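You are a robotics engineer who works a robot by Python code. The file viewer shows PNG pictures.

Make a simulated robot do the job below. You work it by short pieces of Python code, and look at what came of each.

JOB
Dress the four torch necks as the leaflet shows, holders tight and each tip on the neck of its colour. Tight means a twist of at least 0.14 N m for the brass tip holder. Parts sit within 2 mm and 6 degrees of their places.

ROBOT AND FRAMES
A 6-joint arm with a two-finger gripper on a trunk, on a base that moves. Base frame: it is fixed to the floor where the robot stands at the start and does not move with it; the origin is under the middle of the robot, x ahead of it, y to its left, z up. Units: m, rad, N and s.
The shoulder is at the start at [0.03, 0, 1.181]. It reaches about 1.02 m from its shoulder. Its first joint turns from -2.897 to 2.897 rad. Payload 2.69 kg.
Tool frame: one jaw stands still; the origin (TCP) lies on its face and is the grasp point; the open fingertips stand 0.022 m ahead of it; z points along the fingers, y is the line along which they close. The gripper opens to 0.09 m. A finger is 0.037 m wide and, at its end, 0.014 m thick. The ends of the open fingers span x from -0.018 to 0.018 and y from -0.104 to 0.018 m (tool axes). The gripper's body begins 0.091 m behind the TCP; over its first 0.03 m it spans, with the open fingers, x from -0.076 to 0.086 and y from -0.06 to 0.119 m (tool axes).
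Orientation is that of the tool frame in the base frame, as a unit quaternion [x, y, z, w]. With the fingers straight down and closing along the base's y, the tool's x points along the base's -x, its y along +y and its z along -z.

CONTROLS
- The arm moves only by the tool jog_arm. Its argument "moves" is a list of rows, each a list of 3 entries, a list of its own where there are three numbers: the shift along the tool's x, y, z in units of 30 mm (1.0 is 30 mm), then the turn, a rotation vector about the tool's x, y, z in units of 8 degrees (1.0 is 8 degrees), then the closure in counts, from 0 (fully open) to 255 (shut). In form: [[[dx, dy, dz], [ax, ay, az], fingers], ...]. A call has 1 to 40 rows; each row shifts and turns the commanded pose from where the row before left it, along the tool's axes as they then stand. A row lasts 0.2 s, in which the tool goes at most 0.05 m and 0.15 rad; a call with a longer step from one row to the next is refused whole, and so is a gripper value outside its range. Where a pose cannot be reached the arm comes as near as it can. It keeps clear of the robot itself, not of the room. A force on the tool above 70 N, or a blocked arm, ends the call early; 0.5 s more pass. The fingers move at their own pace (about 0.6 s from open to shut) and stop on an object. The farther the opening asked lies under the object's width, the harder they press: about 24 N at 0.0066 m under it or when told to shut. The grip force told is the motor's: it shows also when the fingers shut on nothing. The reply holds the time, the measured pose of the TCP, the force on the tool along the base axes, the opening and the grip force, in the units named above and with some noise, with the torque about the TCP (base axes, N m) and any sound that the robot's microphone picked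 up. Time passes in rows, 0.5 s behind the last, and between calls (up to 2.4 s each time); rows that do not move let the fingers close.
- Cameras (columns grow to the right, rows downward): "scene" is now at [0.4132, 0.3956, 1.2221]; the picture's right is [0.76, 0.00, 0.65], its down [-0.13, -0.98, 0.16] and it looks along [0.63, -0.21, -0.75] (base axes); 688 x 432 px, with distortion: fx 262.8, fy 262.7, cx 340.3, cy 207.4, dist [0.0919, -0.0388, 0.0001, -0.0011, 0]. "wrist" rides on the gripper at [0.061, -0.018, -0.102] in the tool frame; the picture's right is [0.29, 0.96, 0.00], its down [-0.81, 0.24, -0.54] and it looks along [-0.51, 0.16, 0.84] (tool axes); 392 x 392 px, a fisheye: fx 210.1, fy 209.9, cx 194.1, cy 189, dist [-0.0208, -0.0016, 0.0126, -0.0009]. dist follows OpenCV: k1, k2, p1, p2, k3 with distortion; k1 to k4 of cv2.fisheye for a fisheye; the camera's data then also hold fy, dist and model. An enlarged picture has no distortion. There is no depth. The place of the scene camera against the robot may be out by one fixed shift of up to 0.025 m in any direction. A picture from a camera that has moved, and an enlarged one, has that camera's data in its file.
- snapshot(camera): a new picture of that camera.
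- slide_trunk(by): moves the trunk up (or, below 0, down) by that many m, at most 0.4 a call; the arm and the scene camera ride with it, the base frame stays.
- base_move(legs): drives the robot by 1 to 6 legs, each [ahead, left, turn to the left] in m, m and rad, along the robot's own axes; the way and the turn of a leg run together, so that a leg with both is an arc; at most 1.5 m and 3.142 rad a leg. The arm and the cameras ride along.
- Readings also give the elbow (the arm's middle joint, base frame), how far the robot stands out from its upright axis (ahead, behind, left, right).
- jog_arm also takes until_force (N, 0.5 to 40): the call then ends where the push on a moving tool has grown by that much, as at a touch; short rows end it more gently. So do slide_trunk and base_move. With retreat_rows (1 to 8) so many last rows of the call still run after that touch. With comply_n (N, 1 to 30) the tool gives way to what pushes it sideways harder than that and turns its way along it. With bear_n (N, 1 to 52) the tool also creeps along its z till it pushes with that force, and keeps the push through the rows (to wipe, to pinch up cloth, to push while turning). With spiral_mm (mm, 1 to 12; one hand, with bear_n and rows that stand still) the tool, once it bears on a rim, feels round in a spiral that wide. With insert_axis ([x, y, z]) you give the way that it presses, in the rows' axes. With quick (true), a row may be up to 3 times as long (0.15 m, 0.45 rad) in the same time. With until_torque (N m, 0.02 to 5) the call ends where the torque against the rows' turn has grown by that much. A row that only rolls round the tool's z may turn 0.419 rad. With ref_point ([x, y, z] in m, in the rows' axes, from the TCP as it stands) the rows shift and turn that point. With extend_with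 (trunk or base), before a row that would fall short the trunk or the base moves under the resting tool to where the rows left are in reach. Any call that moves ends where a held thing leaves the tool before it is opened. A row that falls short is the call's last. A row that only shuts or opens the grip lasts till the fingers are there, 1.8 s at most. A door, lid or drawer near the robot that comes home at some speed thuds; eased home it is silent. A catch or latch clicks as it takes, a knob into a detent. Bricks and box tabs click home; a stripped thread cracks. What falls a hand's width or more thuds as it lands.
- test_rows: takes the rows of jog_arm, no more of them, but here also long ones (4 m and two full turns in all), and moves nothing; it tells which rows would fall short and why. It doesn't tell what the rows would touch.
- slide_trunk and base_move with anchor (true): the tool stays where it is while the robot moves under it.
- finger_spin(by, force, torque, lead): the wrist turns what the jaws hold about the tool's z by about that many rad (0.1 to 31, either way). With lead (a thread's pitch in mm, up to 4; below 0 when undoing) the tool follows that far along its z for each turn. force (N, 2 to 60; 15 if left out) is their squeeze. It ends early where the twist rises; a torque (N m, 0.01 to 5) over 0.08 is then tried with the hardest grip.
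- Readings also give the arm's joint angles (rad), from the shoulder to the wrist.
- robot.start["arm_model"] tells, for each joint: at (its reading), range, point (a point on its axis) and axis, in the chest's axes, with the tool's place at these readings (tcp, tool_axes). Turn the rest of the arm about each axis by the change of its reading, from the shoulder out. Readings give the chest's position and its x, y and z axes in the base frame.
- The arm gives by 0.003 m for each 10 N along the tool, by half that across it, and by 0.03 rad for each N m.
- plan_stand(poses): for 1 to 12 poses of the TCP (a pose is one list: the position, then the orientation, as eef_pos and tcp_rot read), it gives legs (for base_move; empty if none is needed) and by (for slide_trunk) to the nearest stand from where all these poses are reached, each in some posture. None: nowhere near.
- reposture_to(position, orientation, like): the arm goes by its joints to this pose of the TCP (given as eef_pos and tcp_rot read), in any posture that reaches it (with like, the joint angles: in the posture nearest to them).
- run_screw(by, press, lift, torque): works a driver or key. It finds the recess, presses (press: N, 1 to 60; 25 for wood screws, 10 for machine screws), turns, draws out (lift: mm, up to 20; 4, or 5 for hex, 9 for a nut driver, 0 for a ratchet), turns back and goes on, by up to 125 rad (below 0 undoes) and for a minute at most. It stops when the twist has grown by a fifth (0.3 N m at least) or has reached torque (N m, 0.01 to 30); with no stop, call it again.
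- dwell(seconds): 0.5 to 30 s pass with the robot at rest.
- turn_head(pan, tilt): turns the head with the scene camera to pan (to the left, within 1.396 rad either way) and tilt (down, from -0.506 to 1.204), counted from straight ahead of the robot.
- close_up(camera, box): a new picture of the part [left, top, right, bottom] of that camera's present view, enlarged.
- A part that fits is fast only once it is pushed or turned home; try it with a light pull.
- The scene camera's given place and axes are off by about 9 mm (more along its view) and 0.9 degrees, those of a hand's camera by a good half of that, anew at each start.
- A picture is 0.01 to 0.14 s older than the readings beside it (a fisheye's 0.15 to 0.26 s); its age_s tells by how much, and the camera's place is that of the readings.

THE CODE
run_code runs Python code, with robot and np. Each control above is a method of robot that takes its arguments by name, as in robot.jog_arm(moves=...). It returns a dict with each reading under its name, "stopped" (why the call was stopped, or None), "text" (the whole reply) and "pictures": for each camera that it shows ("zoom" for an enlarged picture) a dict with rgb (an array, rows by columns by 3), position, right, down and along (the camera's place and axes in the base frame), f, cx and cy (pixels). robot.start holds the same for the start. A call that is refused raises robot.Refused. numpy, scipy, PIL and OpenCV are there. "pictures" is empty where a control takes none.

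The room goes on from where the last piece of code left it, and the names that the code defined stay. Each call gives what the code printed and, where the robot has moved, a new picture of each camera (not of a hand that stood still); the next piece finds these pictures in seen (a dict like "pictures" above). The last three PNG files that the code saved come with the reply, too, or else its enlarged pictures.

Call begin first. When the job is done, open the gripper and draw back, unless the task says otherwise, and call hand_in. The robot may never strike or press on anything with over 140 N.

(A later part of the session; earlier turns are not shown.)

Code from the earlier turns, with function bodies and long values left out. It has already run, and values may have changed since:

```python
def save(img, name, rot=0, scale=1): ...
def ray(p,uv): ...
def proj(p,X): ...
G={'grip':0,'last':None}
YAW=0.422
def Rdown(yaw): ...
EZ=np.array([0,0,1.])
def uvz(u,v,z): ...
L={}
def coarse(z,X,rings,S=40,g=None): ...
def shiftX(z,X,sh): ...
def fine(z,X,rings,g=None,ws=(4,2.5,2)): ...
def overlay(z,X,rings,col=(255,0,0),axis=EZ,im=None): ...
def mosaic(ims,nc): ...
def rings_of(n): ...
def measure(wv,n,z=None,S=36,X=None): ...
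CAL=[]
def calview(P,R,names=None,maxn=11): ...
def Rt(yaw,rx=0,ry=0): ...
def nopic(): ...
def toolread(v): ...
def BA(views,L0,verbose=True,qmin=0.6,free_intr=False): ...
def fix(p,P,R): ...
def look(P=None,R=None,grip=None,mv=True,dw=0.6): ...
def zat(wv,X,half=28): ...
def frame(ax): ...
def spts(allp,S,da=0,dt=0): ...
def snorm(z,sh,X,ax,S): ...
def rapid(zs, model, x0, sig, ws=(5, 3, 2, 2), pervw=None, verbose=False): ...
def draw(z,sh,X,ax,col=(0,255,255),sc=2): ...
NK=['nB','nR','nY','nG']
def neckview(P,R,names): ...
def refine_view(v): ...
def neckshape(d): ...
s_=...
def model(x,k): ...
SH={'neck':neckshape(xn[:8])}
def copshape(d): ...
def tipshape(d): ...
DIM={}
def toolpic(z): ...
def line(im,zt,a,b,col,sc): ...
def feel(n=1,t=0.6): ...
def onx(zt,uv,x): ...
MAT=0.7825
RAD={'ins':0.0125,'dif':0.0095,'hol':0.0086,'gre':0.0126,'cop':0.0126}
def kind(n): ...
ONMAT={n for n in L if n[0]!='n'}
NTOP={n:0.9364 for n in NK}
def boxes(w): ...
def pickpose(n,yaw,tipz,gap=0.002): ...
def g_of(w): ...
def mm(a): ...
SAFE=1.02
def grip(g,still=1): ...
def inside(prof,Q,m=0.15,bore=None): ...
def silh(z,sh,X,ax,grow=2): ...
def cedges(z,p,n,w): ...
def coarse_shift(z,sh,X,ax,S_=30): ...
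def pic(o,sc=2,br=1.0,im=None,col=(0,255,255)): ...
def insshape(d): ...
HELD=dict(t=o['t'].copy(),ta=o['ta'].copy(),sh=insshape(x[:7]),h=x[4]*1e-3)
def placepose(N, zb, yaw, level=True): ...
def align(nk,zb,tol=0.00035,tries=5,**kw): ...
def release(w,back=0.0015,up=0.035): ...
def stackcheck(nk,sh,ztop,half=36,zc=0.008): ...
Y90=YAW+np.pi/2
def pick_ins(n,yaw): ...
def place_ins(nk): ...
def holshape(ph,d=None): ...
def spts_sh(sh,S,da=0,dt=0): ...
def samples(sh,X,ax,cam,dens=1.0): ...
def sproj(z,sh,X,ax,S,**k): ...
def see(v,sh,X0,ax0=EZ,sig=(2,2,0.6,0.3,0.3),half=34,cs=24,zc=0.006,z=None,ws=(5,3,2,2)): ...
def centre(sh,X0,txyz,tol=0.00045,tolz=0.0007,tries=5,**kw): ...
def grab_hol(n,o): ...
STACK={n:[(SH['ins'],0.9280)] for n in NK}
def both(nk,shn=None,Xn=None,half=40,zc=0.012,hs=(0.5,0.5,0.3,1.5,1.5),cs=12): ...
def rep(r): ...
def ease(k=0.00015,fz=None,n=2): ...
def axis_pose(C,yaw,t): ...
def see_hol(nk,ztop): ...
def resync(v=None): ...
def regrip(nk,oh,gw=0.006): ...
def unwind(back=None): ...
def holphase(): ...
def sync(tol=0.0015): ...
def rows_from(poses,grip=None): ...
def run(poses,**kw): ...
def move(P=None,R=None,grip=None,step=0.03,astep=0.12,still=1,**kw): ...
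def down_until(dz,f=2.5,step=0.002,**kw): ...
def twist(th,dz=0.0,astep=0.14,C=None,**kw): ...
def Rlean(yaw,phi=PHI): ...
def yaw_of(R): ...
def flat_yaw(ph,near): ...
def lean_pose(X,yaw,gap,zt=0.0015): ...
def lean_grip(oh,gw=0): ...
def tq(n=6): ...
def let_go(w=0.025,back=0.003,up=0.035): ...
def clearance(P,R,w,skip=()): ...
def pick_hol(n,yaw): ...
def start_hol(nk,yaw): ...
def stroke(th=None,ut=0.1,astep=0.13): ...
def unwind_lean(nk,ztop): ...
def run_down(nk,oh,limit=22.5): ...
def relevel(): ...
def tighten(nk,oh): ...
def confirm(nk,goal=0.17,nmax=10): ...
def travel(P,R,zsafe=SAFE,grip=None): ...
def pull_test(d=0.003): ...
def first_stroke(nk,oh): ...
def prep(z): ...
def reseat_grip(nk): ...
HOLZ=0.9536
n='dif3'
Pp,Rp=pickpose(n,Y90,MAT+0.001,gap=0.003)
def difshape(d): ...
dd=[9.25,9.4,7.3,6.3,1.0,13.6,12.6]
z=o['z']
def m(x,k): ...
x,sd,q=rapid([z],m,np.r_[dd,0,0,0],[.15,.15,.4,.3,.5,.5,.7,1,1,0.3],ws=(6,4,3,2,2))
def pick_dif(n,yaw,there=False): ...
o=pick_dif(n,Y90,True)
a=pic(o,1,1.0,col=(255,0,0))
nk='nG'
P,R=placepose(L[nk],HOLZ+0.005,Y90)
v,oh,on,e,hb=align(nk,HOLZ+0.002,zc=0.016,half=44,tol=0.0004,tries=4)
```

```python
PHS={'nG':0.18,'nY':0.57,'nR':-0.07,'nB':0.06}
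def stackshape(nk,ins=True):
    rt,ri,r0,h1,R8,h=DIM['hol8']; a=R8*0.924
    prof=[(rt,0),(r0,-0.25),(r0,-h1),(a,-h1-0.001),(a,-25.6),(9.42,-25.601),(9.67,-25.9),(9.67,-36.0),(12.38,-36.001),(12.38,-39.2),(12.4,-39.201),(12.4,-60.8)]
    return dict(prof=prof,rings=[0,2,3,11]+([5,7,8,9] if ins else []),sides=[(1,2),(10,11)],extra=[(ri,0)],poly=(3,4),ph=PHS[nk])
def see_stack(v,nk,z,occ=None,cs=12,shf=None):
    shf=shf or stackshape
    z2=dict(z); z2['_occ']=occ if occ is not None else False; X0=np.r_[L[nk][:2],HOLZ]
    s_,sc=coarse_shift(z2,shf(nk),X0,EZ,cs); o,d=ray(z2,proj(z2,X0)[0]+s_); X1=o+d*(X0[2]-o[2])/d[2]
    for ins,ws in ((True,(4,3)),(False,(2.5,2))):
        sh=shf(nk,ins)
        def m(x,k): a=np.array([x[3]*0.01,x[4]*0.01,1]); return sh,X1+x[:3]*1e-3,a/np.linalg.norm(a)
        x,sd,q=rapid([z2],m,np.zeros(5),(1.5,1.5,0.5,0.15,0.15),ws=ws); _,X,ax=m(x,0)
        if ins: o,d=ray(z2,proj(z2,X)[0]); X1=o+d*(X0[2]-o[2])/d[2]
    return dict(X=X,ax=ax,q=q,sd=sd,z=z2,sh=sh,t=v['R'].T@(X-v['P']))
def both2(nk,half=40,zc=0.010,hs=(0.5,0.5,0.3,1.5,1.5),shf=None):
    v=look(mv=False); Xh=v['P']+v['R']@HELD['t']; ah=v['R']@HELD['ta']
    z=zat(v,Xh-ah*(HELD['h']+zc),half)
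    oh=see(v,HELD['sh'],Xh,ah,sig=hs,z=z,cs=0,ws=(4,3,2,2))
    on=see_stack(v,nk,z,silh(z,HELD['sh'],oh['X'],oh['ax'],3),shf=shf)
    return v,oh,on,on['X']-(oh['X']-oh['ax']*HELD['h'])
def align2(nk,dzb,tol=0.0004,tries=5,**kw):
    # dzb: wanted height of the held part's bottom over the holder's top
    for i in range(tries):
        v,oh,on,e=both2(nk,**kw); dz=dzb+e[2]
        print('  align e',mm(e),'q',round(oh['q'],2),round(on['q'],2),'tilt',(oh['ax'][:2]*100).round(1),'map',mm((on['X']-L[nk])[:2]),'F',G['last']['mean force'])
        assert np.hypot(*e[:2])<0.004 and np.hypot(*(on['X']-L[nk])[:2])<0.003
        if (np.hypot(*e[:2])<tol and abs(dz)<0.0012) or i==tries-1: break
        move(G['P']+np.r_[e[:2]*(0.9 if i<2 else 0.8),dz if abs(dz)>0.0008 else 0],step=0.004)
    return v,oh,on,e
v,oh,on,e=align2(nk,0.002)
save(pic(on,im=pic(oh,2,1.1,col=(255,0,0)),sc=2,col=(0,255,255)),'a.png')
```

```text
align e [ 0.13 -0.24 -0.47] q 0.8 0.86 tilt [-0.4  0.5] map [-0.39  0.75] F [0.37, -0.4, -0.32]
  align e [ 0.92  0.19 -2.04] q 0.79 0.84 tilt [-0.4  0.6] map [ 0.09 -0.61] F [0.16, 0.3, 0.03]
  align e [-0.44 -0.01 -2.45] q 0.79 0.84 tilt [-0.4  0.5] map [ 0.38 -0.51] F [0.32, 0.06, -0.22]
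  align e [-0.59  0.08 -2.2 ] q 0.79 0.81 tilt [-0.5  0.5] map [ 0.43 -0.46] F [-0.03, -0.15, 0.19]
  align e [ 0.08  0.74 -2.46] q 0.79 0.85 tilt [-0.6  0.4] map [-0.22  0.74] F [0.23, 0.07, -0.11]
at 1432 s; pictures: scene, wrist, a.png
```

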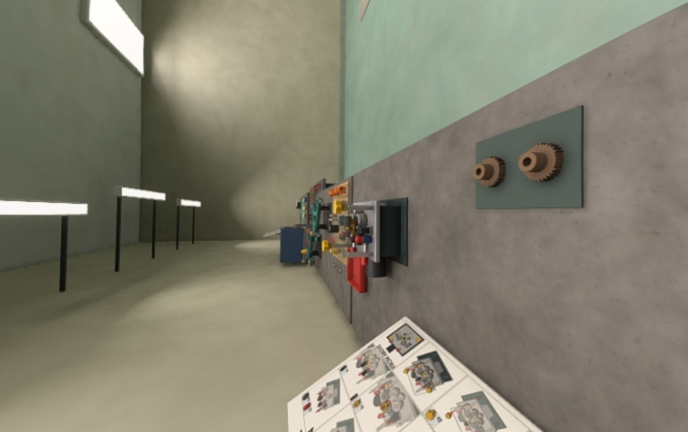

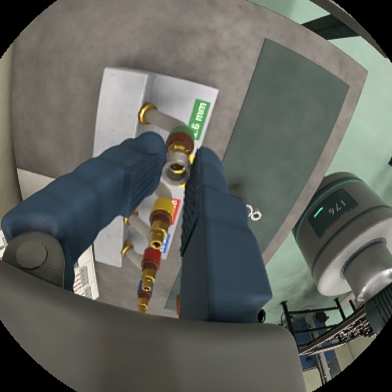

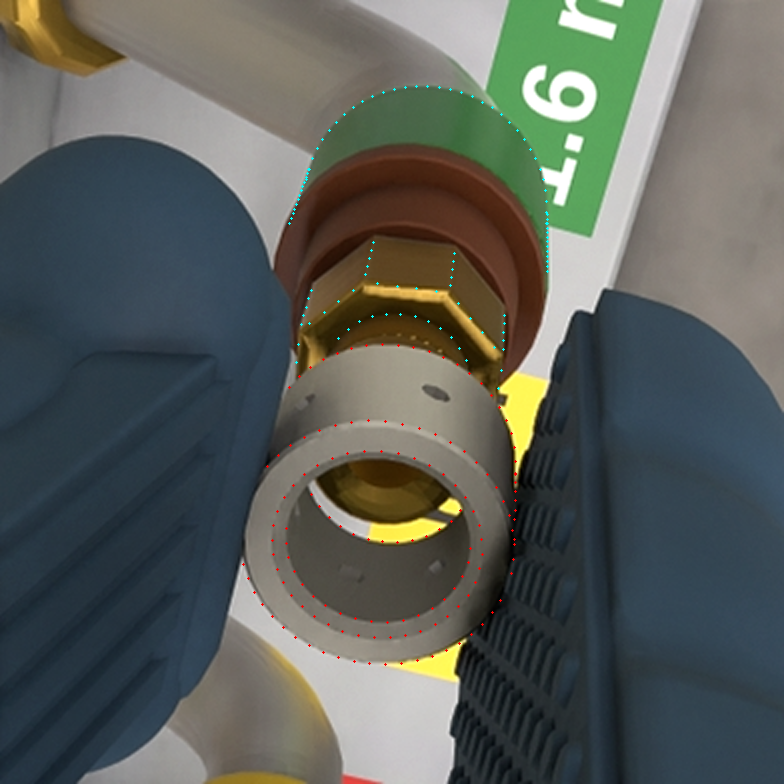

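```python
move(G['P']+np.r_[e[:2]*0.5,0],step=0.004)
ze=G['last']['eef_pos'][2]
r=down_until(0.021,4.0,0.0012); print(r['stopped'],r['contact_force'],'went',mm(ze-r['eef_pos'][2]))
v,oh,on,e=both2(nk,zc=0.002); print('t',mm(oh['t']),'e',mm(e),'tilt',(oh['ax'][:2]*100).round(1),G['last']['mean force'],on['q'])
save(pic(on,im=pic(oh,2,1.1,col=(255,0,0)),sc=2,col=(0,255,255)),'a.png')
```

```text
stopped in row 18: the force on the tool changed by as much as was asked; the commanded pose now lies on the row's line, as far along as the tool got [0.2, -0.3, 1.0] went 16.6
t [-0.04 -8.74  8.04] e [-0.11 -0.03 13.83] tilt [-0.5 -0. ] [-0.96, -0.02, 0.81] 0.9352037715931466
at 1437 s; pictures: scene, wrist, a.png
```

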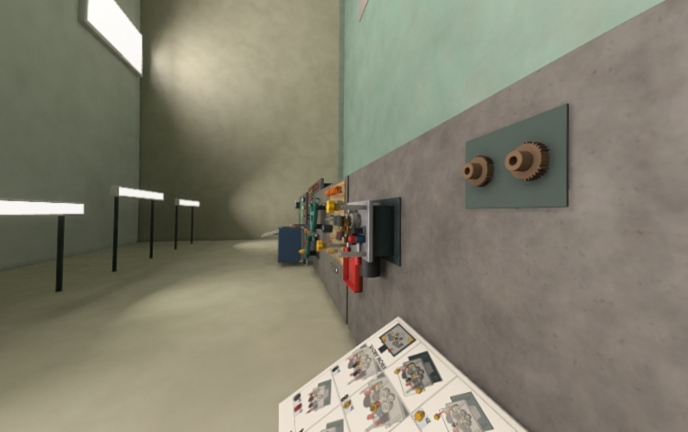

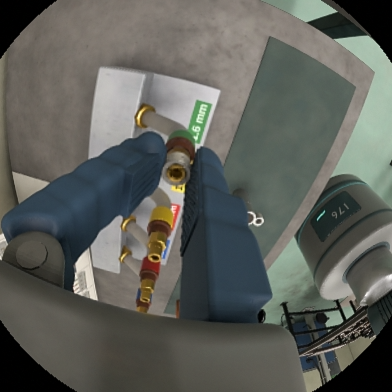

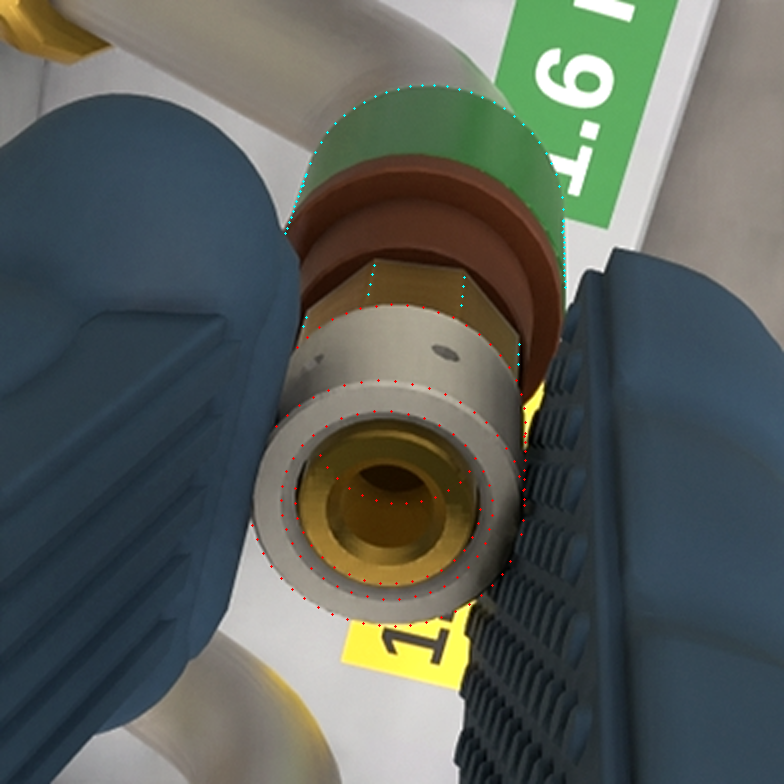

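```python
def place_dif(nk):
    P,R=placepose(L[nk],HOLZ+0.005,Y90); travel(P,R,zsafe=1.02); sync()
    v,oh,on,e=align2(nk,0.002,tol=0.0005,tries=4)
    if np.hypot(*e[:2])>0.0005: move(G['P']+np.r_[e[:2]*0.5,0],step=0.004)
    ze=G['last']['eef_pos'][2]
    r=down_until(0.021,4.0,0.0012); print('  down',bool(r['stopped']),r['contact_force'],'went',mm(ze-r['eef_pos'][2]))
    v,oh,on,e=both2(nk,zc=0.002); print('  t',mm(oh['t']),'e',mm(e),'tilt',(oh['ax'][:2]*100).round(1),G['last']['mean force'],round(on['q'],2))
    a=pic(on,im=pic(oh,1,1.1,col=(255,0,0)),sc=1,col=(0,255,255)); ok=e[2]>0.0128
    if ok: let_go(w=0.028,back=0.002)
    return a,ok
let_go(w=0.028,back=0.002)
o=pick_dif('dif4',YAW+np.deg2rad(-15)); a=pic(o,1,1.0,col=(255,0,0)); save(a,'a.png')
assert o['q']>0.6 and np.abs(o['ta'][:2]).max()<0.06
b,ok=place_dif('nY'); save(np.hstack([a,b]),'a.png'); print(ok)
```

```text
clear (np.float64(0.0217), 'grey2', 4)
  above [ -0.71 -12.2   31.25] 0.95 [ 0.57  0.95 -0.97]
  centre [ -0.27 -11.74  11.6 ] q 0.89 F [-0.35, 0.11, 0.06]
  centre [ -0.41 -10.21  11.6 ] q 0.84 F [-0.15, -0.29, -0.3]
  touch True 1.6
  grip 0.0175 14.1 [0.6, -0.3, -0.8]
  held [-0.44 -8.78  8.22] [ 0.0013  0.0004 -1.    ] 0.85 0.0175
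  sync [-1.14  0.32 -1.75]
  align e [ 1.5  -0.54 -2.86] q 0.79 0.73 tilt [-0.6  0.3] map [ 0.46 -0.32] F [0.25, 0.37, 0.34]
  align e [ 0.49  0.79 -1.99] q 0.8 0.71 tilt [-0.6  0.3] map [0.11 0.02] F [-0.06, -0.08, -0.19]
  align e [-0.27 -0.91 -1.57] q 0.79 0.7 tilt [-0.7  0.3] map [0.47 0.15] F [0.31, 0.1, 0.16]
  align e [ 0.07  0.15 -2.26] q 0.81 0.67 tilt [-0.7  0.3] map [-0.32 -0.4 ] F [0.42, 0.19, -0.36]
  down True [-1.3, 0.5, -0.1] went 15.9
  t [-0.45 -8.83  8.15] e [ 0.01  0.07 13.46] tilt [-0.3  0.3] [-1.92, 0.29, -0.72] 0.78
True
at 1476 s; pictures: scene, wrist, a.png
```

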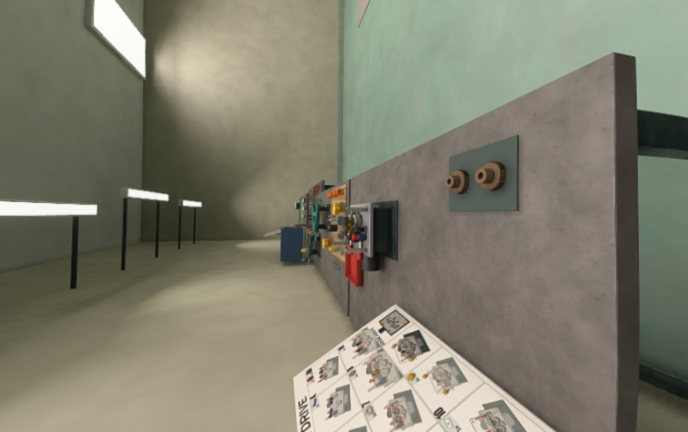

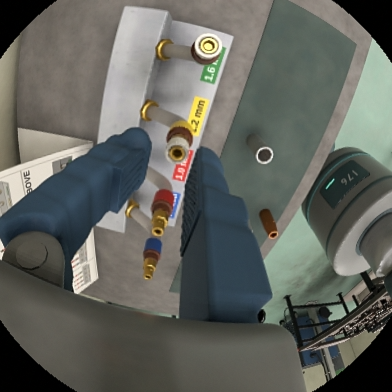

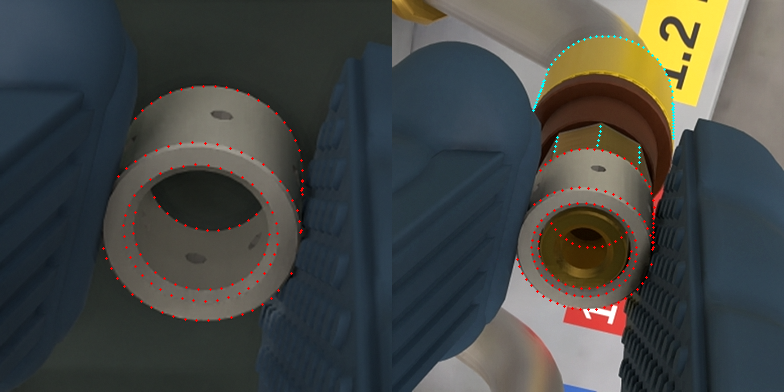

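```python
def travel(P,R,zsafe=SAFE,grip=None):
    P=np.array(P,float)
    if G['P'][2]<zsafe-1e-4: move([*G['P'][:2],zsafe],step=0.025,still=0)
    j=G['last']['joint angles']; y0=yaw_of(G['R']); y0+=2*np.pi*np.round((-j[6]-j[0]-y0)/2/np.pi); y1=yaw_of(R)
    if y1<-2.6: y1+=2*np.pi
    top=np.r_[P[:2],max(zsafe,P[2])]
    if abs(y1-y0)>2.6: move((G['P']+top)/2,Rdown((y0+y1)/2),grip=grip,step=0.035,astep=0.14,still=0)
    move(top,R,grip=grip,step=0.035,astep=0.14,still=0)
    if P[2]<0.90:
        move(np.r_[P[:2],0.905],R,step=0.025); r=move(P,R,step=0.005,still=0,until_force=5); assert not r['stopped'],r['stopped']; return r
    return move(P,R,step=0.025)
o=pick_dif('dif2',YAW+np.deg2rad(26)); a=pic(o,1,1.0,col=(255,0,0)); save(a,'a.png')
assert o['q']>0.6 and np.abs(o['ta'][:2]).max()<0.06
b,ok=place_dif('nR'); save(np.hstack([a,b]),'a.png'); print(ok)
```

```text
clear (np.float64(0.0153), 'cop2', 1)
  sync [ 0.39  1.47 -1.71]
  above [  0.77 -12.4   30.93] 0.91 [-0.01  0.6  -1.19]
  centre [ -0.37 -12.06  11.69] q 0.88 F [-0.14, 0.06, 0.12]
  centre [  0.5  -10.41  11.75] q 0.88 F [0.03, -0.07, 0.34]
  touch True 0.7
  grip 0.0178 13.9 [-0.3, -0.2, 1.2]
  held [ 0.58 -8.78  8.06] [-0.0063  0.0031 -1.    ] 0.8 0.0178
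  sync [-0.07 -1.96  1.51]
  align e [-0.38  1.46 -5.94] q 0.81 0.8 tilt [-0.6  0.7] map [-0.35 -0.69] F [0.08, 0.25, 0.08]
  align e [ 0.05  0.11 -1.94] q 0.8 0.8 tilt [-0.6  0.7] map [ 0.52 -0.39] F [0.35, 0.02, 0.2]
  down True [-1.4, 1.1, 2.0] went 16.1
  t [ 0.54 -8.8   8.05] e [ 0.22  0.17 14.24] tilt [-0.6  1.1] [-1.23, 1.55, 1.62] 0.9
True
at 1511 s; pictures: scene, wrist, a.png
```

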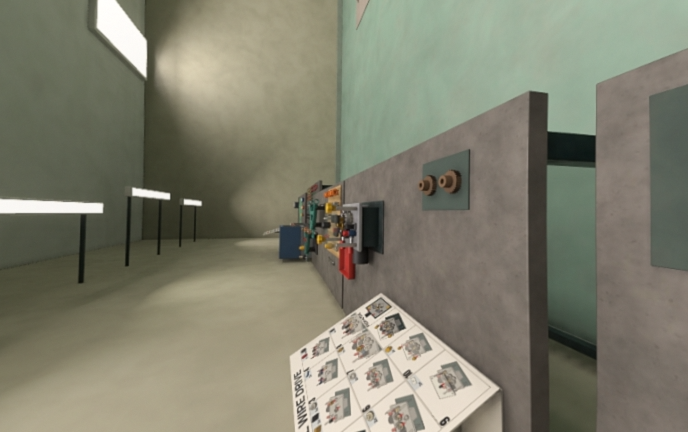

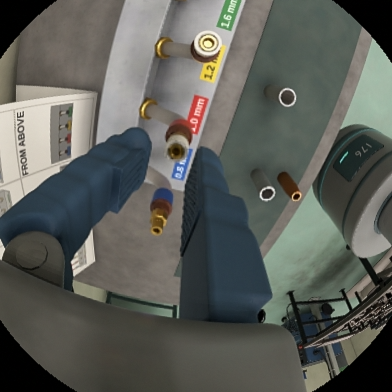

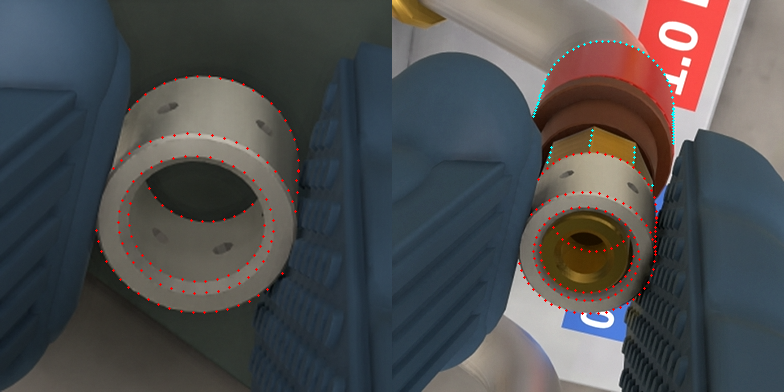

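```python
RACK=[uvz(0.607,vv,0.7955) for vv in np.arange(0.085,0.27,0.008)]
def clearance(P,R,w,skip=(),rack=True):
    ob=[(n,L[n],RAD[kind(n)],MAT,L[n][2]) for n in ONMAT if n not in skip]+[(n,L[n],0.0128,0.85,NTOP[n]) for n in NK if n not in skip]
    if rack: ob+=[('rack',X,0.016,MAT,X[2]) for X in RACK]
    best=(1,None,None)
    for n,X,r,z0,top in ob:
        zz=np.linspace(z0,top,14); q=(np.c_[np.full(14,X[0]),np.full(14,X[1]),zz]-P)@R
        for k,(x0,x1,y0,y1,zb) in enumerate(boxes(w)):
            dxy=np.hypot(np.maximum(np.maximum(x0-q[:,0],0),q[:,0]-x1),np.maximum(np.maximum(y0-q[:,1],0),q[:,1]-y1))-r
            dz=q[:,2]-zb; d=np.where(dz>0,np.hypot(np.maximum(dxy,0),dz),dxy).min()
            if d<best[0]: best=(round(float(d),4),n,k)
    return best
n='dif1'; cand=[(clearance(*pickpose(n,YAW+np.deg2rad(d),MAT+0.001,0.003),0.028,[n]),d) for d in range(-40,130,5)]
cand.sort(key=lambda c:-c[0][0]); print(cand[:5])
assert cand[0][0][0]>0.007
o=pick_dif(n,YAW+np.deg2rad(cand[0][1])); a=pic(o,1,1.0,col=(255,0,0)); save(a,'a.png')
assert o['q']>0.6 and np.abs(o['ta'][:2]).max()<0.06
b,ok=place_dif('nB'); save(np.hstack([a,b]),'a.png'); print(ok)
```

```text
[((0.0105, 'rack', 2), -5), ((0.0098, 'cop1', 1), 0), ((0.0084, 'cop1', 1), 5), ((0.0073, 'rack', 2), -10), ((0.007, 'cop1', 1), 10)]
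clear (0.0105, 'rack', 2)
  above [  0.44 -12.49  30.99] 0.92 [-0.33 -0.46 -0.82]
  centre [  0.43 -12.    11.97] q 0.89 F [-0.42, -0.11, 0.28]
  centre [  0.49 -10.53  11.4 ] q 0.89 F [0.01, -0.05, 0.07]
  centre [-0.48 -9.56 11.41] q 0.85 F [0.03, -0.01, 0.29]
  touch True 0.2
  grip 0.0169 12.1 [-0.6, 0.5, 0.3]
  held [-0.8  -8.6   8.37] [ 0.0041  0.0295 -0.9996] 0.81 0.0169
  align e [-0.97 -0.84 -5.77] q 0.86 0.79 tilt [-0.4  0.4] map [ 0.1  -0.12] F [0.01, 0.06, 0.14]
  align e [ 0.81 -0.08 -1.4 ] q 0.82 0.88 tilt [-0.2  0.4] map [ 0.31 -0.01] F [0.2, -0.24, -0.12]
  align e [-0.11 -0.18 -1.76] q 0.83 0.83 tilt [-0.4  0.4] map [-0.07 -0.63] F [0.13, 0.1, 0.22]
  down True [0.2, 0.6, 1.5] went 17.2
  t [-0.78 -8.64  8.16] e [-0.01  0.01 14.36] tilt [-0.3  0.3] [0.1, 1.37, 1.62] 0.95
True
at 1548 s; pictures: scene, wrist, a.png
```

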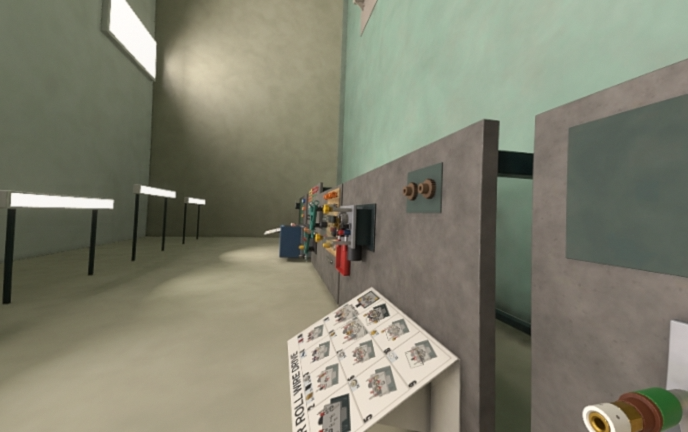

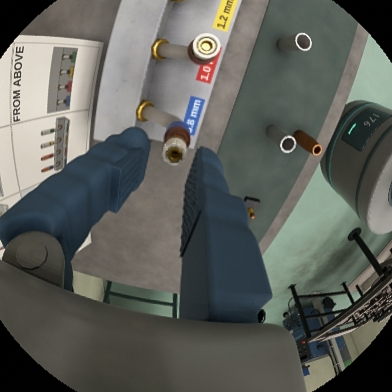

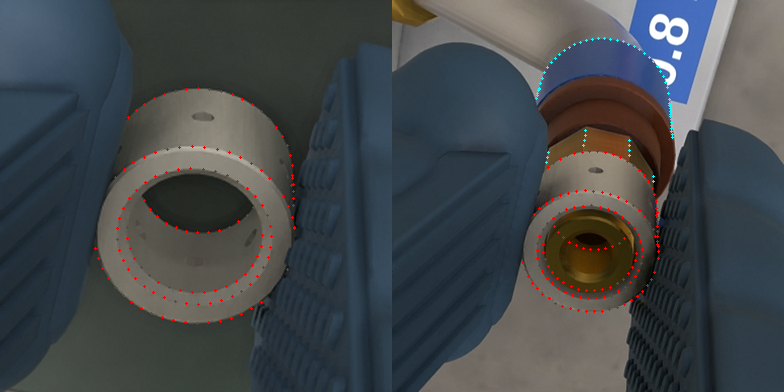

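```python
for n in ['tY','tB','tG','tR']:
    cand=[(clearance(*pickpose(n,YAW+np.deg2rad(d),0.7965,0.003),0.018,[n],rack=False),d) for d in range(-100,140,10)]
    print(n,[(d,int(c[0]*1000),c[1]) for c,d in cand if c[0]>0.009])
n='tY'; Pp,Rp=pickpose(n,YAW,0.7965,gap=0.004)
travel(Pp+[0,0,0.035],Rp,grip=g_of(0.024),zsafe=1.02); v=sync()
o=see(v,SH['t'],L[n],half=26,zc=0.012,cs=36); print(mm(o['t']),o['q'],mm(o['X']-L[n])); save(pic(o,2,1.4),'a.png')
```

```text
tY [(-100, 24, 'tB'), (-90, 26, 'tB'), (-80, 24, 'tB'), (-70, 22, 'tB'), (-60, 19, 'tB'), (-50, 14, 'tB'), (-40, 11, 'tB'), (-30, 11, 'tB'), (-20, 14, 'tB'), (-10, 17, 'tB'), (0, 17, 'tB'), (10, 17, 'tB'), (20, 15, 'tB'), (30, 12, 'tB'), (40, 11, 'tB'), (50, 14, 'tB'), (60, 18, 'tB'), (70, 22, 'tB'), (80, 24, 'tB'), (90, 26, 'tB'), (100, 24, 'tB'), (110, 22, 'tB'), (120, 19, 'tB'), (130, 14, 'tB')]
tB [(-100, 16, 'cop1'), (-90, 15, 'cop1'), (-80, 16, 'cop1'), (-70, 19, 'cop1'), (-60, 18, 'tG'), (-50, 14, 'tY'), (50, 13, 'tY'), (60, 18, 'tG'), (70, 13, 'cop1')]
tG [(-100, 15, 'cop1'), (-90, 12, 'cop1'), (-80, 10, 'cop1'), (-70, 11, 'cop1'), (-60, 15, 'cop1'), (-50, 14, 'tB'), (120, 9, 'cop1'), (130, 14, 'tR')]
tR [(-100, 24, 'tG'), (-90, 26, 'tG'), (-80, 24, 'tG'), (-70, 22, 'tG'), (-60, 18, 'tG'), (-50, 14, 'tG'), (50, 13, 'tG'), (60, 18, 'tG'), (70, 20, 'cop1'), (80, 23, 'cop1'), (90, 26, 'tG'), (100, 24, 'tG'), (110, 22, 'tG'), (120, 18, 'tG'), (130, 14, 'tG')]
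[ 0.95 -9.41 33.72] 0.5201387954922736 [-0.01 -0.66  0.43]
at 1557 s; pictures: scene, wrist, a.png
```

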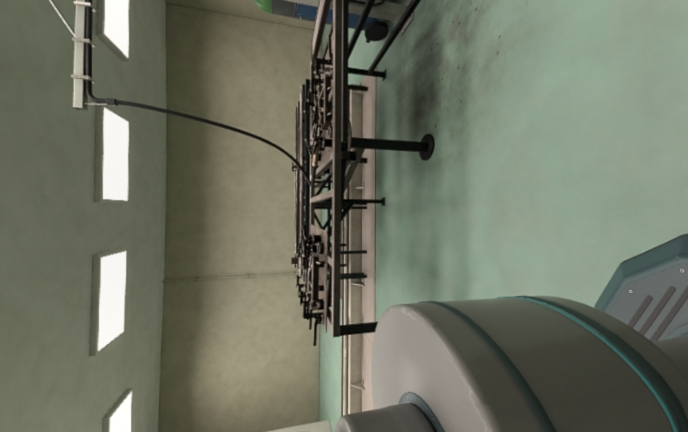

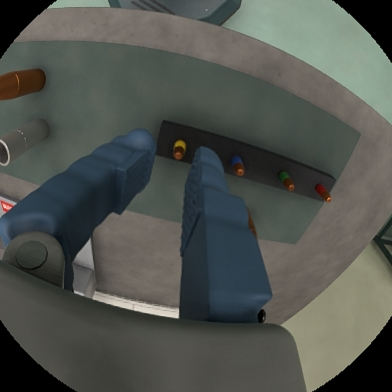

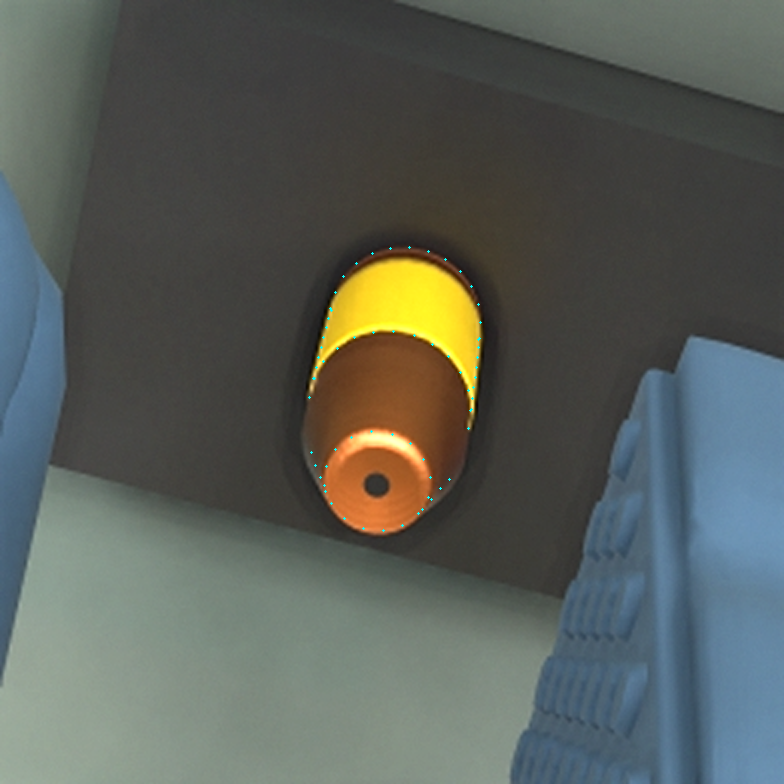

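```python
def tipshape(d,shank=None):
    r0,h1,r1,h2,r2,h3,h4=d
    prof=[(r0,0),(r1,-h1),(r1,-h2),(r2,-h2-0.001),(r2,-h3),(r1,-h3-0.001),(r1,-h4)]
    sh=dict(prof=prof,rings=[0,3,4,6],sides=[(0,1),(1,2),(3,4)])
    if shank: sh['prof']=prof+[(shank[0],-h4-0.001),(shank[0],-shank[1])]; sh['rings']=sh['rings']+[8]; sh['sides']=sh['sides']+[(7,8)]
    return sh
it=[(o['z'],o['X'])]+[(fix(ob['z'],v_['P'],v_['R']),L[ob['n']]) for v_ in CAL for ob in v_['obs'] if ob['n'][0]=='t' and ob['q']>0.6 and (L[ob['n']]-v_['position'])[2]/np.linalg.norm(L[ob['n']]-v_['position'])>-0.85][:8]
for z_,_ in it: z_.pop('_sm',None)
def m(x,k): z_,X_=it[k]; return tipshape(x[:7]),X_+(z_['right']*x[7+2*k]+z_['down']*x[8+2*k])*1e-3,EZ
x,sd,q=rapid([a for a,b in it],m,np.r_[2.95,5,4.45,10.4,4.55,22.4,24.3,np.zeros(2*len(it))],np.r_[.3,2,.2,.5,.2,1,1,np.ones(2*len(it))*0.3],ws=(5,4,3,2,2)); print(x[:7].round(2),sd[:7].round(2),q)
DIM['t']=x[:7]; SH['t']=tipshape(x[:7])
o=see(v,SH['t'],L[n],z=o['z'],cs=36,sig=(2,2,0.6,2,2)); print(mm(o['t']),o['q'],o['ax'])
c=(proj(it[2][0],it[2][1]-[0,0,.012])[0]*3).astype(int); c=np.clip(c,196,1176-196)
save(np.hstack([pic(o,2,1.4)[196:588,196:588],draw(it[2][0],*m(x,2),sc=3)[c[1]-196:c[1]+196,c[0]-196:c[0]+196]]),'a.png',0,1.5)
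```

```text
[ 2.82  6.98  4.41 10.34  4.52 22.45 24.63] [0.04 0.42 0.04 0.09 0.03 0.1  0.1 ] 0.8443830570902394
[ 0.88 -9.39 33.61] 0.6637168141592921 [0.0053 0.0025 1.    ]
at 1557 s; pictures: a.png
```

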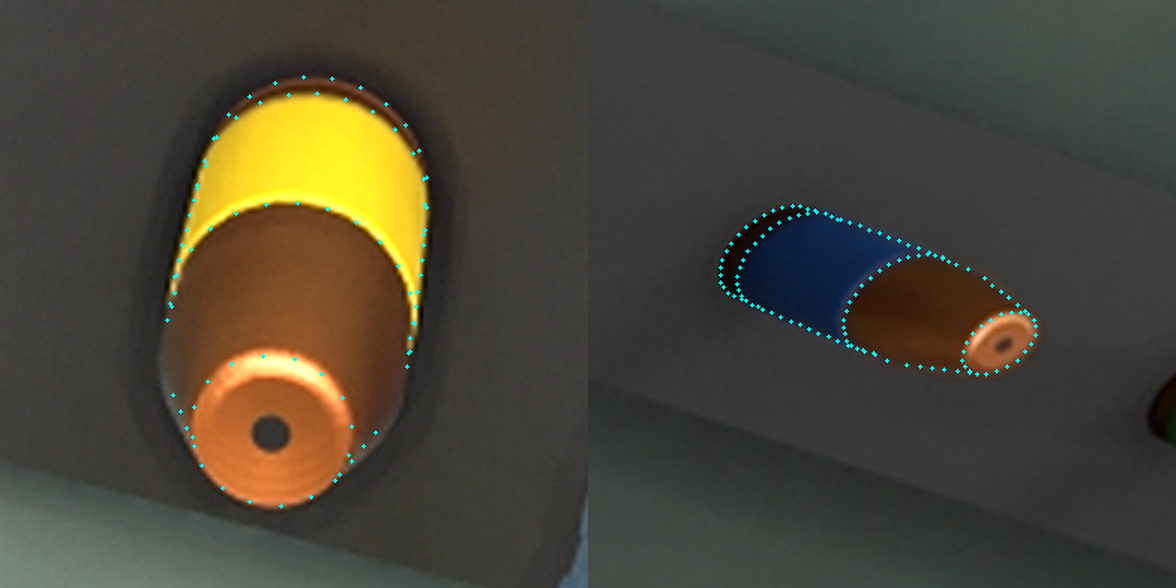

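```python
def pick_tip(n,yaw,there=False):
    Pp,Rp=pickpose(n,yaw,0.7965,gap=0.003); print('clear',clearance(Pp,Rp,0.018,[n],rack=False))
    if not there: travel(Pp+[0,0,0.032],Rp,grip=g_of(0.019),zsafe=1.02)
    else: grip(g_of(0.019))
    v=sync(); o=see(v,SH['t'],L[n],half=26,zc=0.012,cs=36); print('  above',mm(o['t']),round(o['q'],2),mm(o['X']-L[n])); assert np.linalg.norm(o['X']-L[n])<0.003 and o['q']>0.45
    r=move(G['P']+G['R']@(o['t']-[0,-0.0075,0.0]),step=0.004,still=0,until_force=3); assert not r['stopped']
    v,o=centre(SH['t'],o['X'],np.array([0,-0.0050,-0.0020]),tol=0.0005,tolz=0.0006,tries=5,half=26,zc=0.012,cs=12)
    grip(g_of(0.0125)); r=grip(g_of(0.004)); print('  grip',r['gripper_width'],r['grasp_force'],r['contact_force'])
    p,f,t=feel(1)
    if np.hypot(*f[:2])>1.5: move(G['P']+np.r_[f[:2]*0.00015,0],step=0.003)
    r=move(G['P']+[0,0,0.025],step=0.002,still=0,until_force=7); print('  lift',r['stopped'],r['contact_force']); assert not r['stopped']
    v=look(mv=False); o=see(v,SH['t'],v['P']+v['R']@np.array([o['t'][0],-0.0042,o['t'][2]]),sig=(1,1,0.7,4,4),half=26,zc=0.014,cs=12); print('  held',mm(o['t']),o['ta'],round(o['q'],2),o['sd'].round(2),v['w'])
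    ONMAT.discard(n); HELD.update(t=o['t'].copy(),ta=o['ta'].copy(),sh=SH['t'],h=0.0335)
    return o
o=pick_tip('tY',YAW,True); save(pic(o,2,1.5),'a.png')
```

```text
clear (0.0179, 'tB', 0)
  above [ 1.04 -8.87 33.27] 0.66 [-0.06 -0.65  0.6 ]
  centre [ 0.58 -7.42 -0.45] q 0.7 F [-0.13, -0.08, 0.1]
  centre [-0.53 -5.89 -1.37] q 0.68 F [-0.03, 0.2, 0.3]
  centre [ 0.71 -4.78 -2.12] q 0.7 F [-0.23, -0.27, -0.17]
  centre [-0.14 -5.24 -2.54] q 0.71 F [-0.35, 0.59, -0.17]
  grip 0.0071 17.8 [0.3, 0.0, 0.1]
  lift None [-0.2, -0.6, -0.3]
  held [-0.21 -3.3  -2.78] [ 0.0024  0.0139 -0.9999] 0.45 [0.27 0.19 0.54 0.53 0.48] 0.0071
at 1571 s; pictures: scene, wrist, a.png
```

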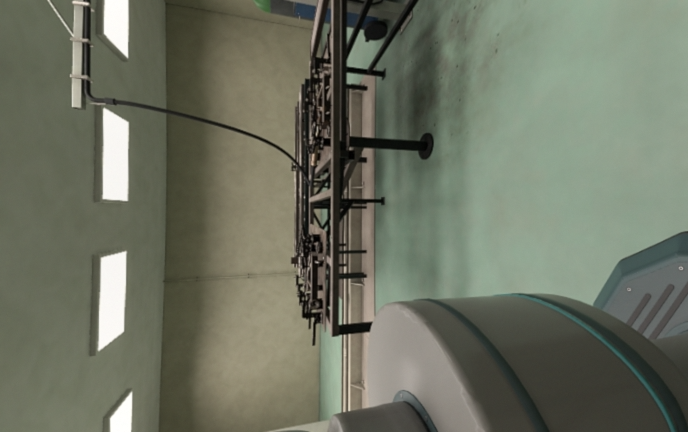

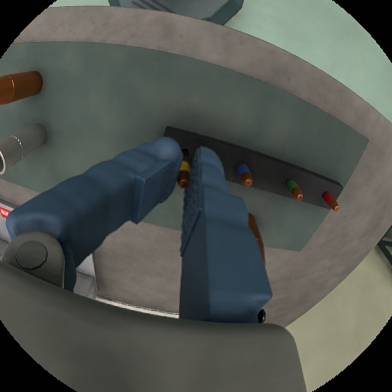

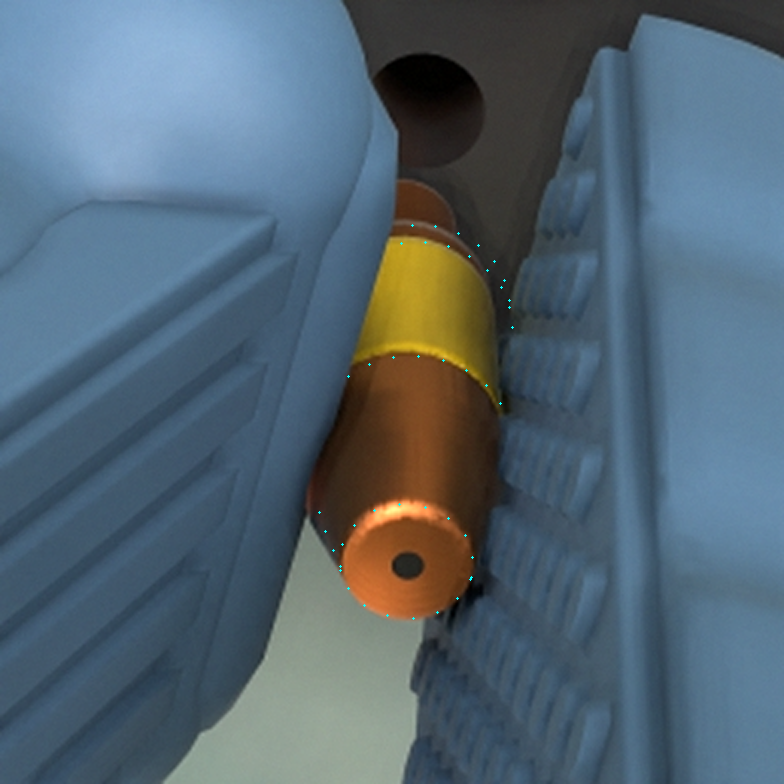

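```python
def see_multi(v,sh,t0,tilts=(0,0.025,0.05,0.075),sig=(1,1,0.6,3,3),half=26,zc=0.016,z=None,tx=(0,)):
    X0=v['P']+v['R']@t0; z=zat(v,X0-EZ*zc,half) if z is None else z; c=[]
    for ty in tilts:
        for tx_ in tx:
            a=v['R']@np.array([tx_,ty,-1]); a/=np.linalg.norm(a)
            o=see(v,sh,X0,a,sig=sig,z=z,cs=12,ws=(5,4,3,2,2)); o['sc']=coarse_shift(z,sh,o['X'],o['ax'],0)[1]*o['q']; c.append(o)
    return max(c,key=lambda o:o['sc'])
v=look(mv=False); o=see_multi(v,SH['t'],HELD['t']); print(mm(o['t']),o['ta'],o['q'],o['sd'].round(2))
z=o['z']; best=None
for ln in (31,33,35,37):
    def m(x,k): return tipshape(DIM['t'],x[:2]),o['X'],o['ax']
    x,sd,q=rapid([z],m,[3.0,ln],[0.3,2],ws=(5,4,3,2)); s=coarse_shift(z,*m(x,0),0)[1]; print(x.round(2),sd.round(2),round(s,3))
    if best is None or s>best[0]: best=(s,x)
SHANK=best[1]; o['sh']=tipshape(DIM['t'],SHANK); save(pic(o,2,1.5),'a.png')
# hole in the rack
Xh=np.r_[L['tY'][:2],L['tY'][2]-0.0247]; s_,sc=coarse(z,Xh,[(0.0034,0,-1)],20); print(fine(z,shiftX(z,Xh,s_),[(0.0034,0,-1)]))
```

```text
[-0.05 -3.32 -3.  ] [ 0.0017  0.0548 -0.9985] 0.734375 [0.23 0.16 0.48 0.38 0.43]
Traceback (most recent call last):
  File "code104", line 13, in <module>
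    x,sd,q=rapid([z],m,[3.0,ln],[0.3,2],ws=(5,4,3,2)); s=coarse_shift(z,*m(x,0),0)[1]; print(x.round(2),sd.round(2),round(s,3))
           ~~~~~^^^^^^^^^^^^^^^^^^^^^^^^^^^^^^^^^^^^^
  File "code29", line 62, in rapid
    sh,X,ax=model(x,k); S=samples(sh,X,ax,z['position']); p,n=snorm(z,sh,X,ax,S); t,wt=cedges(z,p,n,w_); D.append((S,p+n*t[:,None],n,wt))
            ~~~~~^^^^^
  File "code104", line 12, in m
    def m(x,k): return tipshape(DIM['t'],x[:2]),o['X'],o['ax']
                       ~~~~~~~~^^^^^^^^^^^^^^^^
  File "code102", line 6, in tipshape
    if shank: sh['prof']=prof+[(shank[0],-h4-0.001),(shank[0],-shank[1])]; sh['rings']=sh['rings']+[8]; sh['sides']=sh['sides']+[(7,8)]
       ^^^^^
ValueError: The truth value of an array with more than one element is ambiguous. Use a.any() or a.all()
at 1572 s; pictures: scene, wrist, 2033_zoom.png
```

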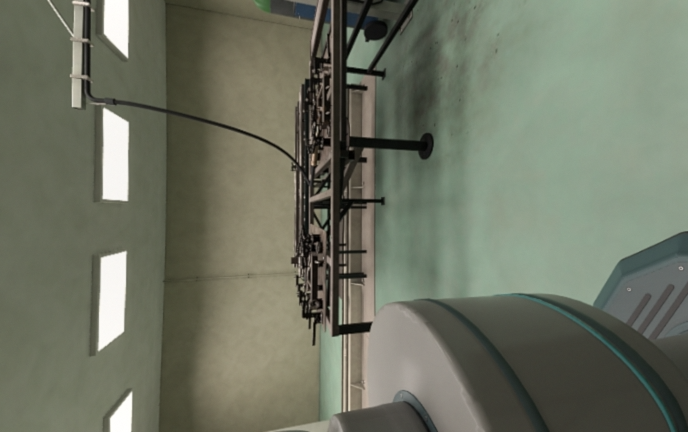

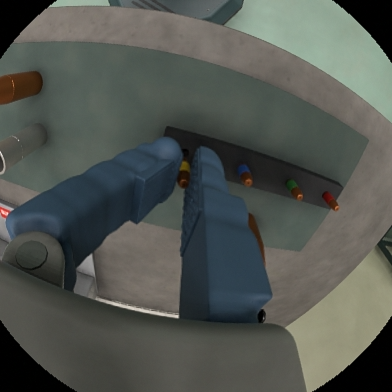

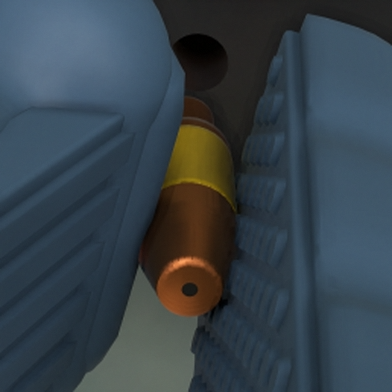

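```python
best=None
for ln in (31,33,35,37):
    def m(x,k): return tipshape(DIM['t'],list(x[:2])),o['X'],o['ax']
    x,sd,q=rapid([z],m,[3.0,ln],[0.3,2],ws=(5,4,3,2)); s=coarse_shift(z,*m(x,0),0)[1]; print(x.round(2),sd.round(2),round(s,3))
    if best is None or s>best[0]: best=(s,x)
SHANK=list(best[1]); o['sh']=tipshape(DIM['t'],SHANK); save(pic(o,2,1.5),'a.png')
```

```text
[ 2.93 32.71] [0.08 0.34] 3.117
[ 2.91 32.78] [0.08 0.32] 3.117
[ 2.89 35.05] [0.08 0.45] 2.966
[ 2.89 36.5 ] [0.08 1.28] 2.877
at 1572 s; pictures: a.png
```

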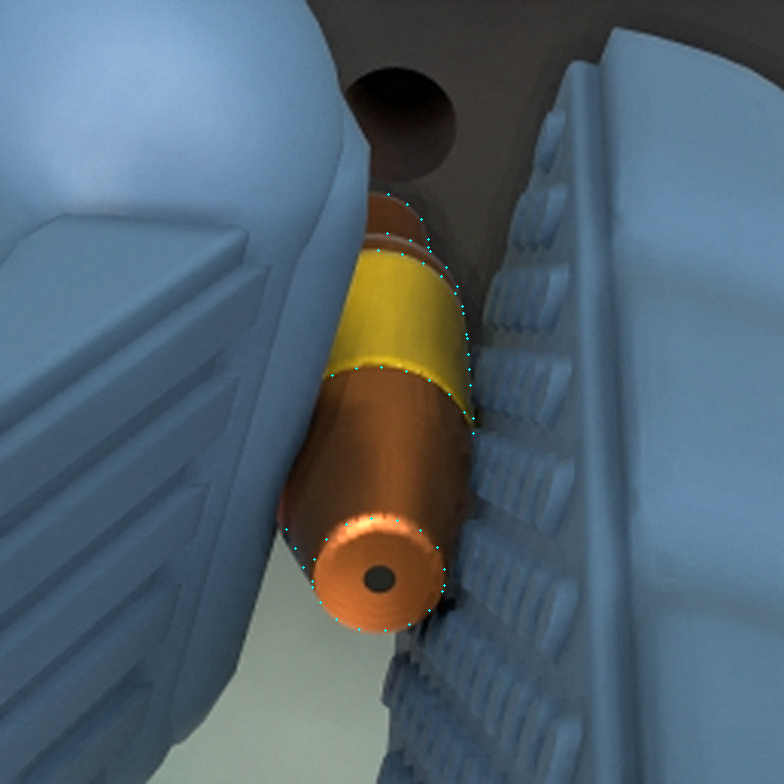

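```python
SH['t']=tipshape(DIM['t'],SHANK); HELD.update(t=o['t'].copy(),ta=o['ta'].copy(),sh=SH['t'],h=SHANK[1]*1e-3)
def stack2(nk,loose=True):
    rt,ri,r0,h1,R8,h=DIM['hol8']; a=R8*0.924
    prof=[(rt,0),(r0,-0.25),(r0,-0.6),(9.34,-0.601),(9.34,-h1),(a,-h1-0.001),(a,-25.6),(9.42,-25.601),(9.67,-25.9),(9.67,-36.0),(12.38,-36.001),(12.38,-39.2),(12.4,-39.201),(12.4,-60.8)]
    return dict(prof=prof,rings=[0,13]+([3,4,7,9,10,11] if loose else []),sides=[(12,13)]+([(3,4)] if loose else []),extra=[(ri,0)],poly=(5,6),ph=PHS[nk])
nk='nY'; P,R=placepose(L[nk],HOLZ+0.005,Y90); travel(P,R,zsafe=1.03); sync()
v,oh,on,e=align2(nk,0.002,tol=0.0004,tries=4,shf=stack2,half=40,zc=0.002)
save(pic(on,im=pic(oh,2,1.1,col=(255,0,255)),sc=2,col=(0,255,255)),'a.png')
```

```text
sync [0.14 0.67 1.54]
  align e [-0.03 -0.97 -5.77] q 0.8 0.76 tilt [-1.1  0.7] map [ 0.74 -0.31] F [0.11, 0.23, -0.25]
  align e [ 0.14  0.21 -2.04] q 0.75 0.64 tilt [-1.   0.7] map [-0.12 -0.25] F [-0.12, -0.01, -0.58]
at 1582 s; pictures: scene, wrist, a.png
```

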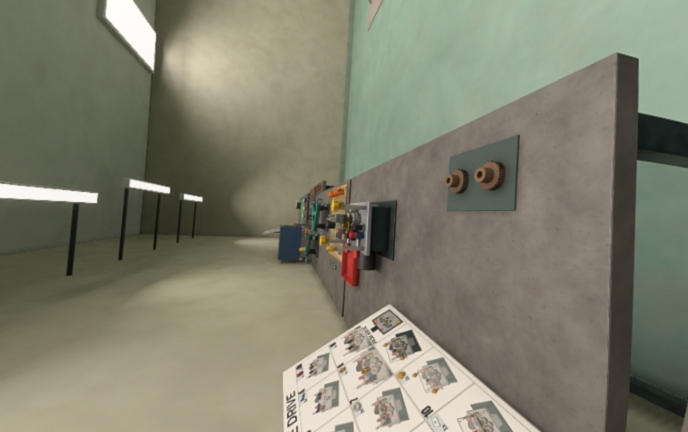

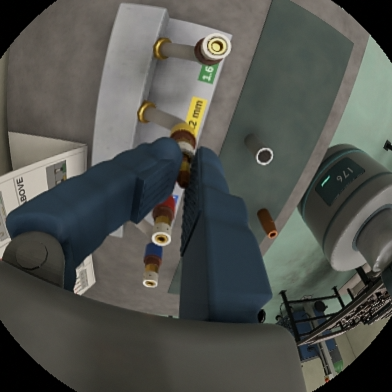

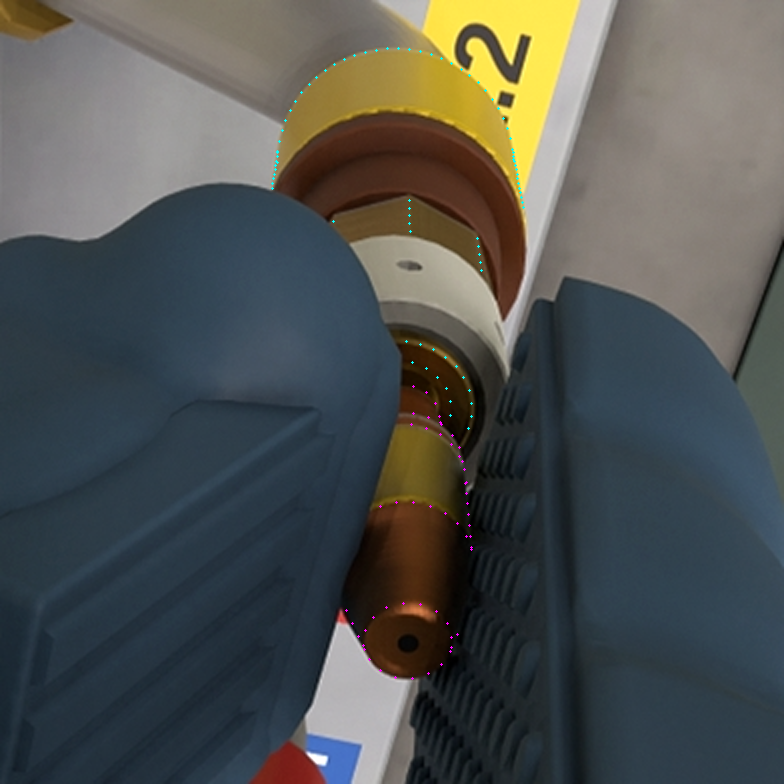

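```python
ze=G['last']['eef_pos'][2]
r=down_until(0.014,3.0,0.001); print(r['text'].split('\n')[-1],r['contact_force'],'went',mm(ze-r['eef_pos'][2]))
v,oh,on,e=both2(nk,zc=-0.003,shf=stack2); print('t',mm(oh['t']),'e',mm(e),'tilt',(oh['ax'][:2]*100).round(1),G['last']['mean force'],on['q'],oh['q'])
save(pic(on,im=pic(oh,2,1.3,col=(255,0,255)),sc=2,col=(0,255,255)),'a.png')
```

```text
stopped in row 12: the force on the tool changed by as much as was asked; the commanded pose now lies on the row's line, as far along as the tool got [-0.9, 0.9, 0.2] went 8.7
t [-0.12 -3.29 -3.07] e [-0.06  0.51  6.57] tilt [-1.4  0.7] [1.31, -0.33, 0.9] 0.7533404896767703 0.6480332256040391
at 1585 s; pictures: scene, wrist, a.png
```

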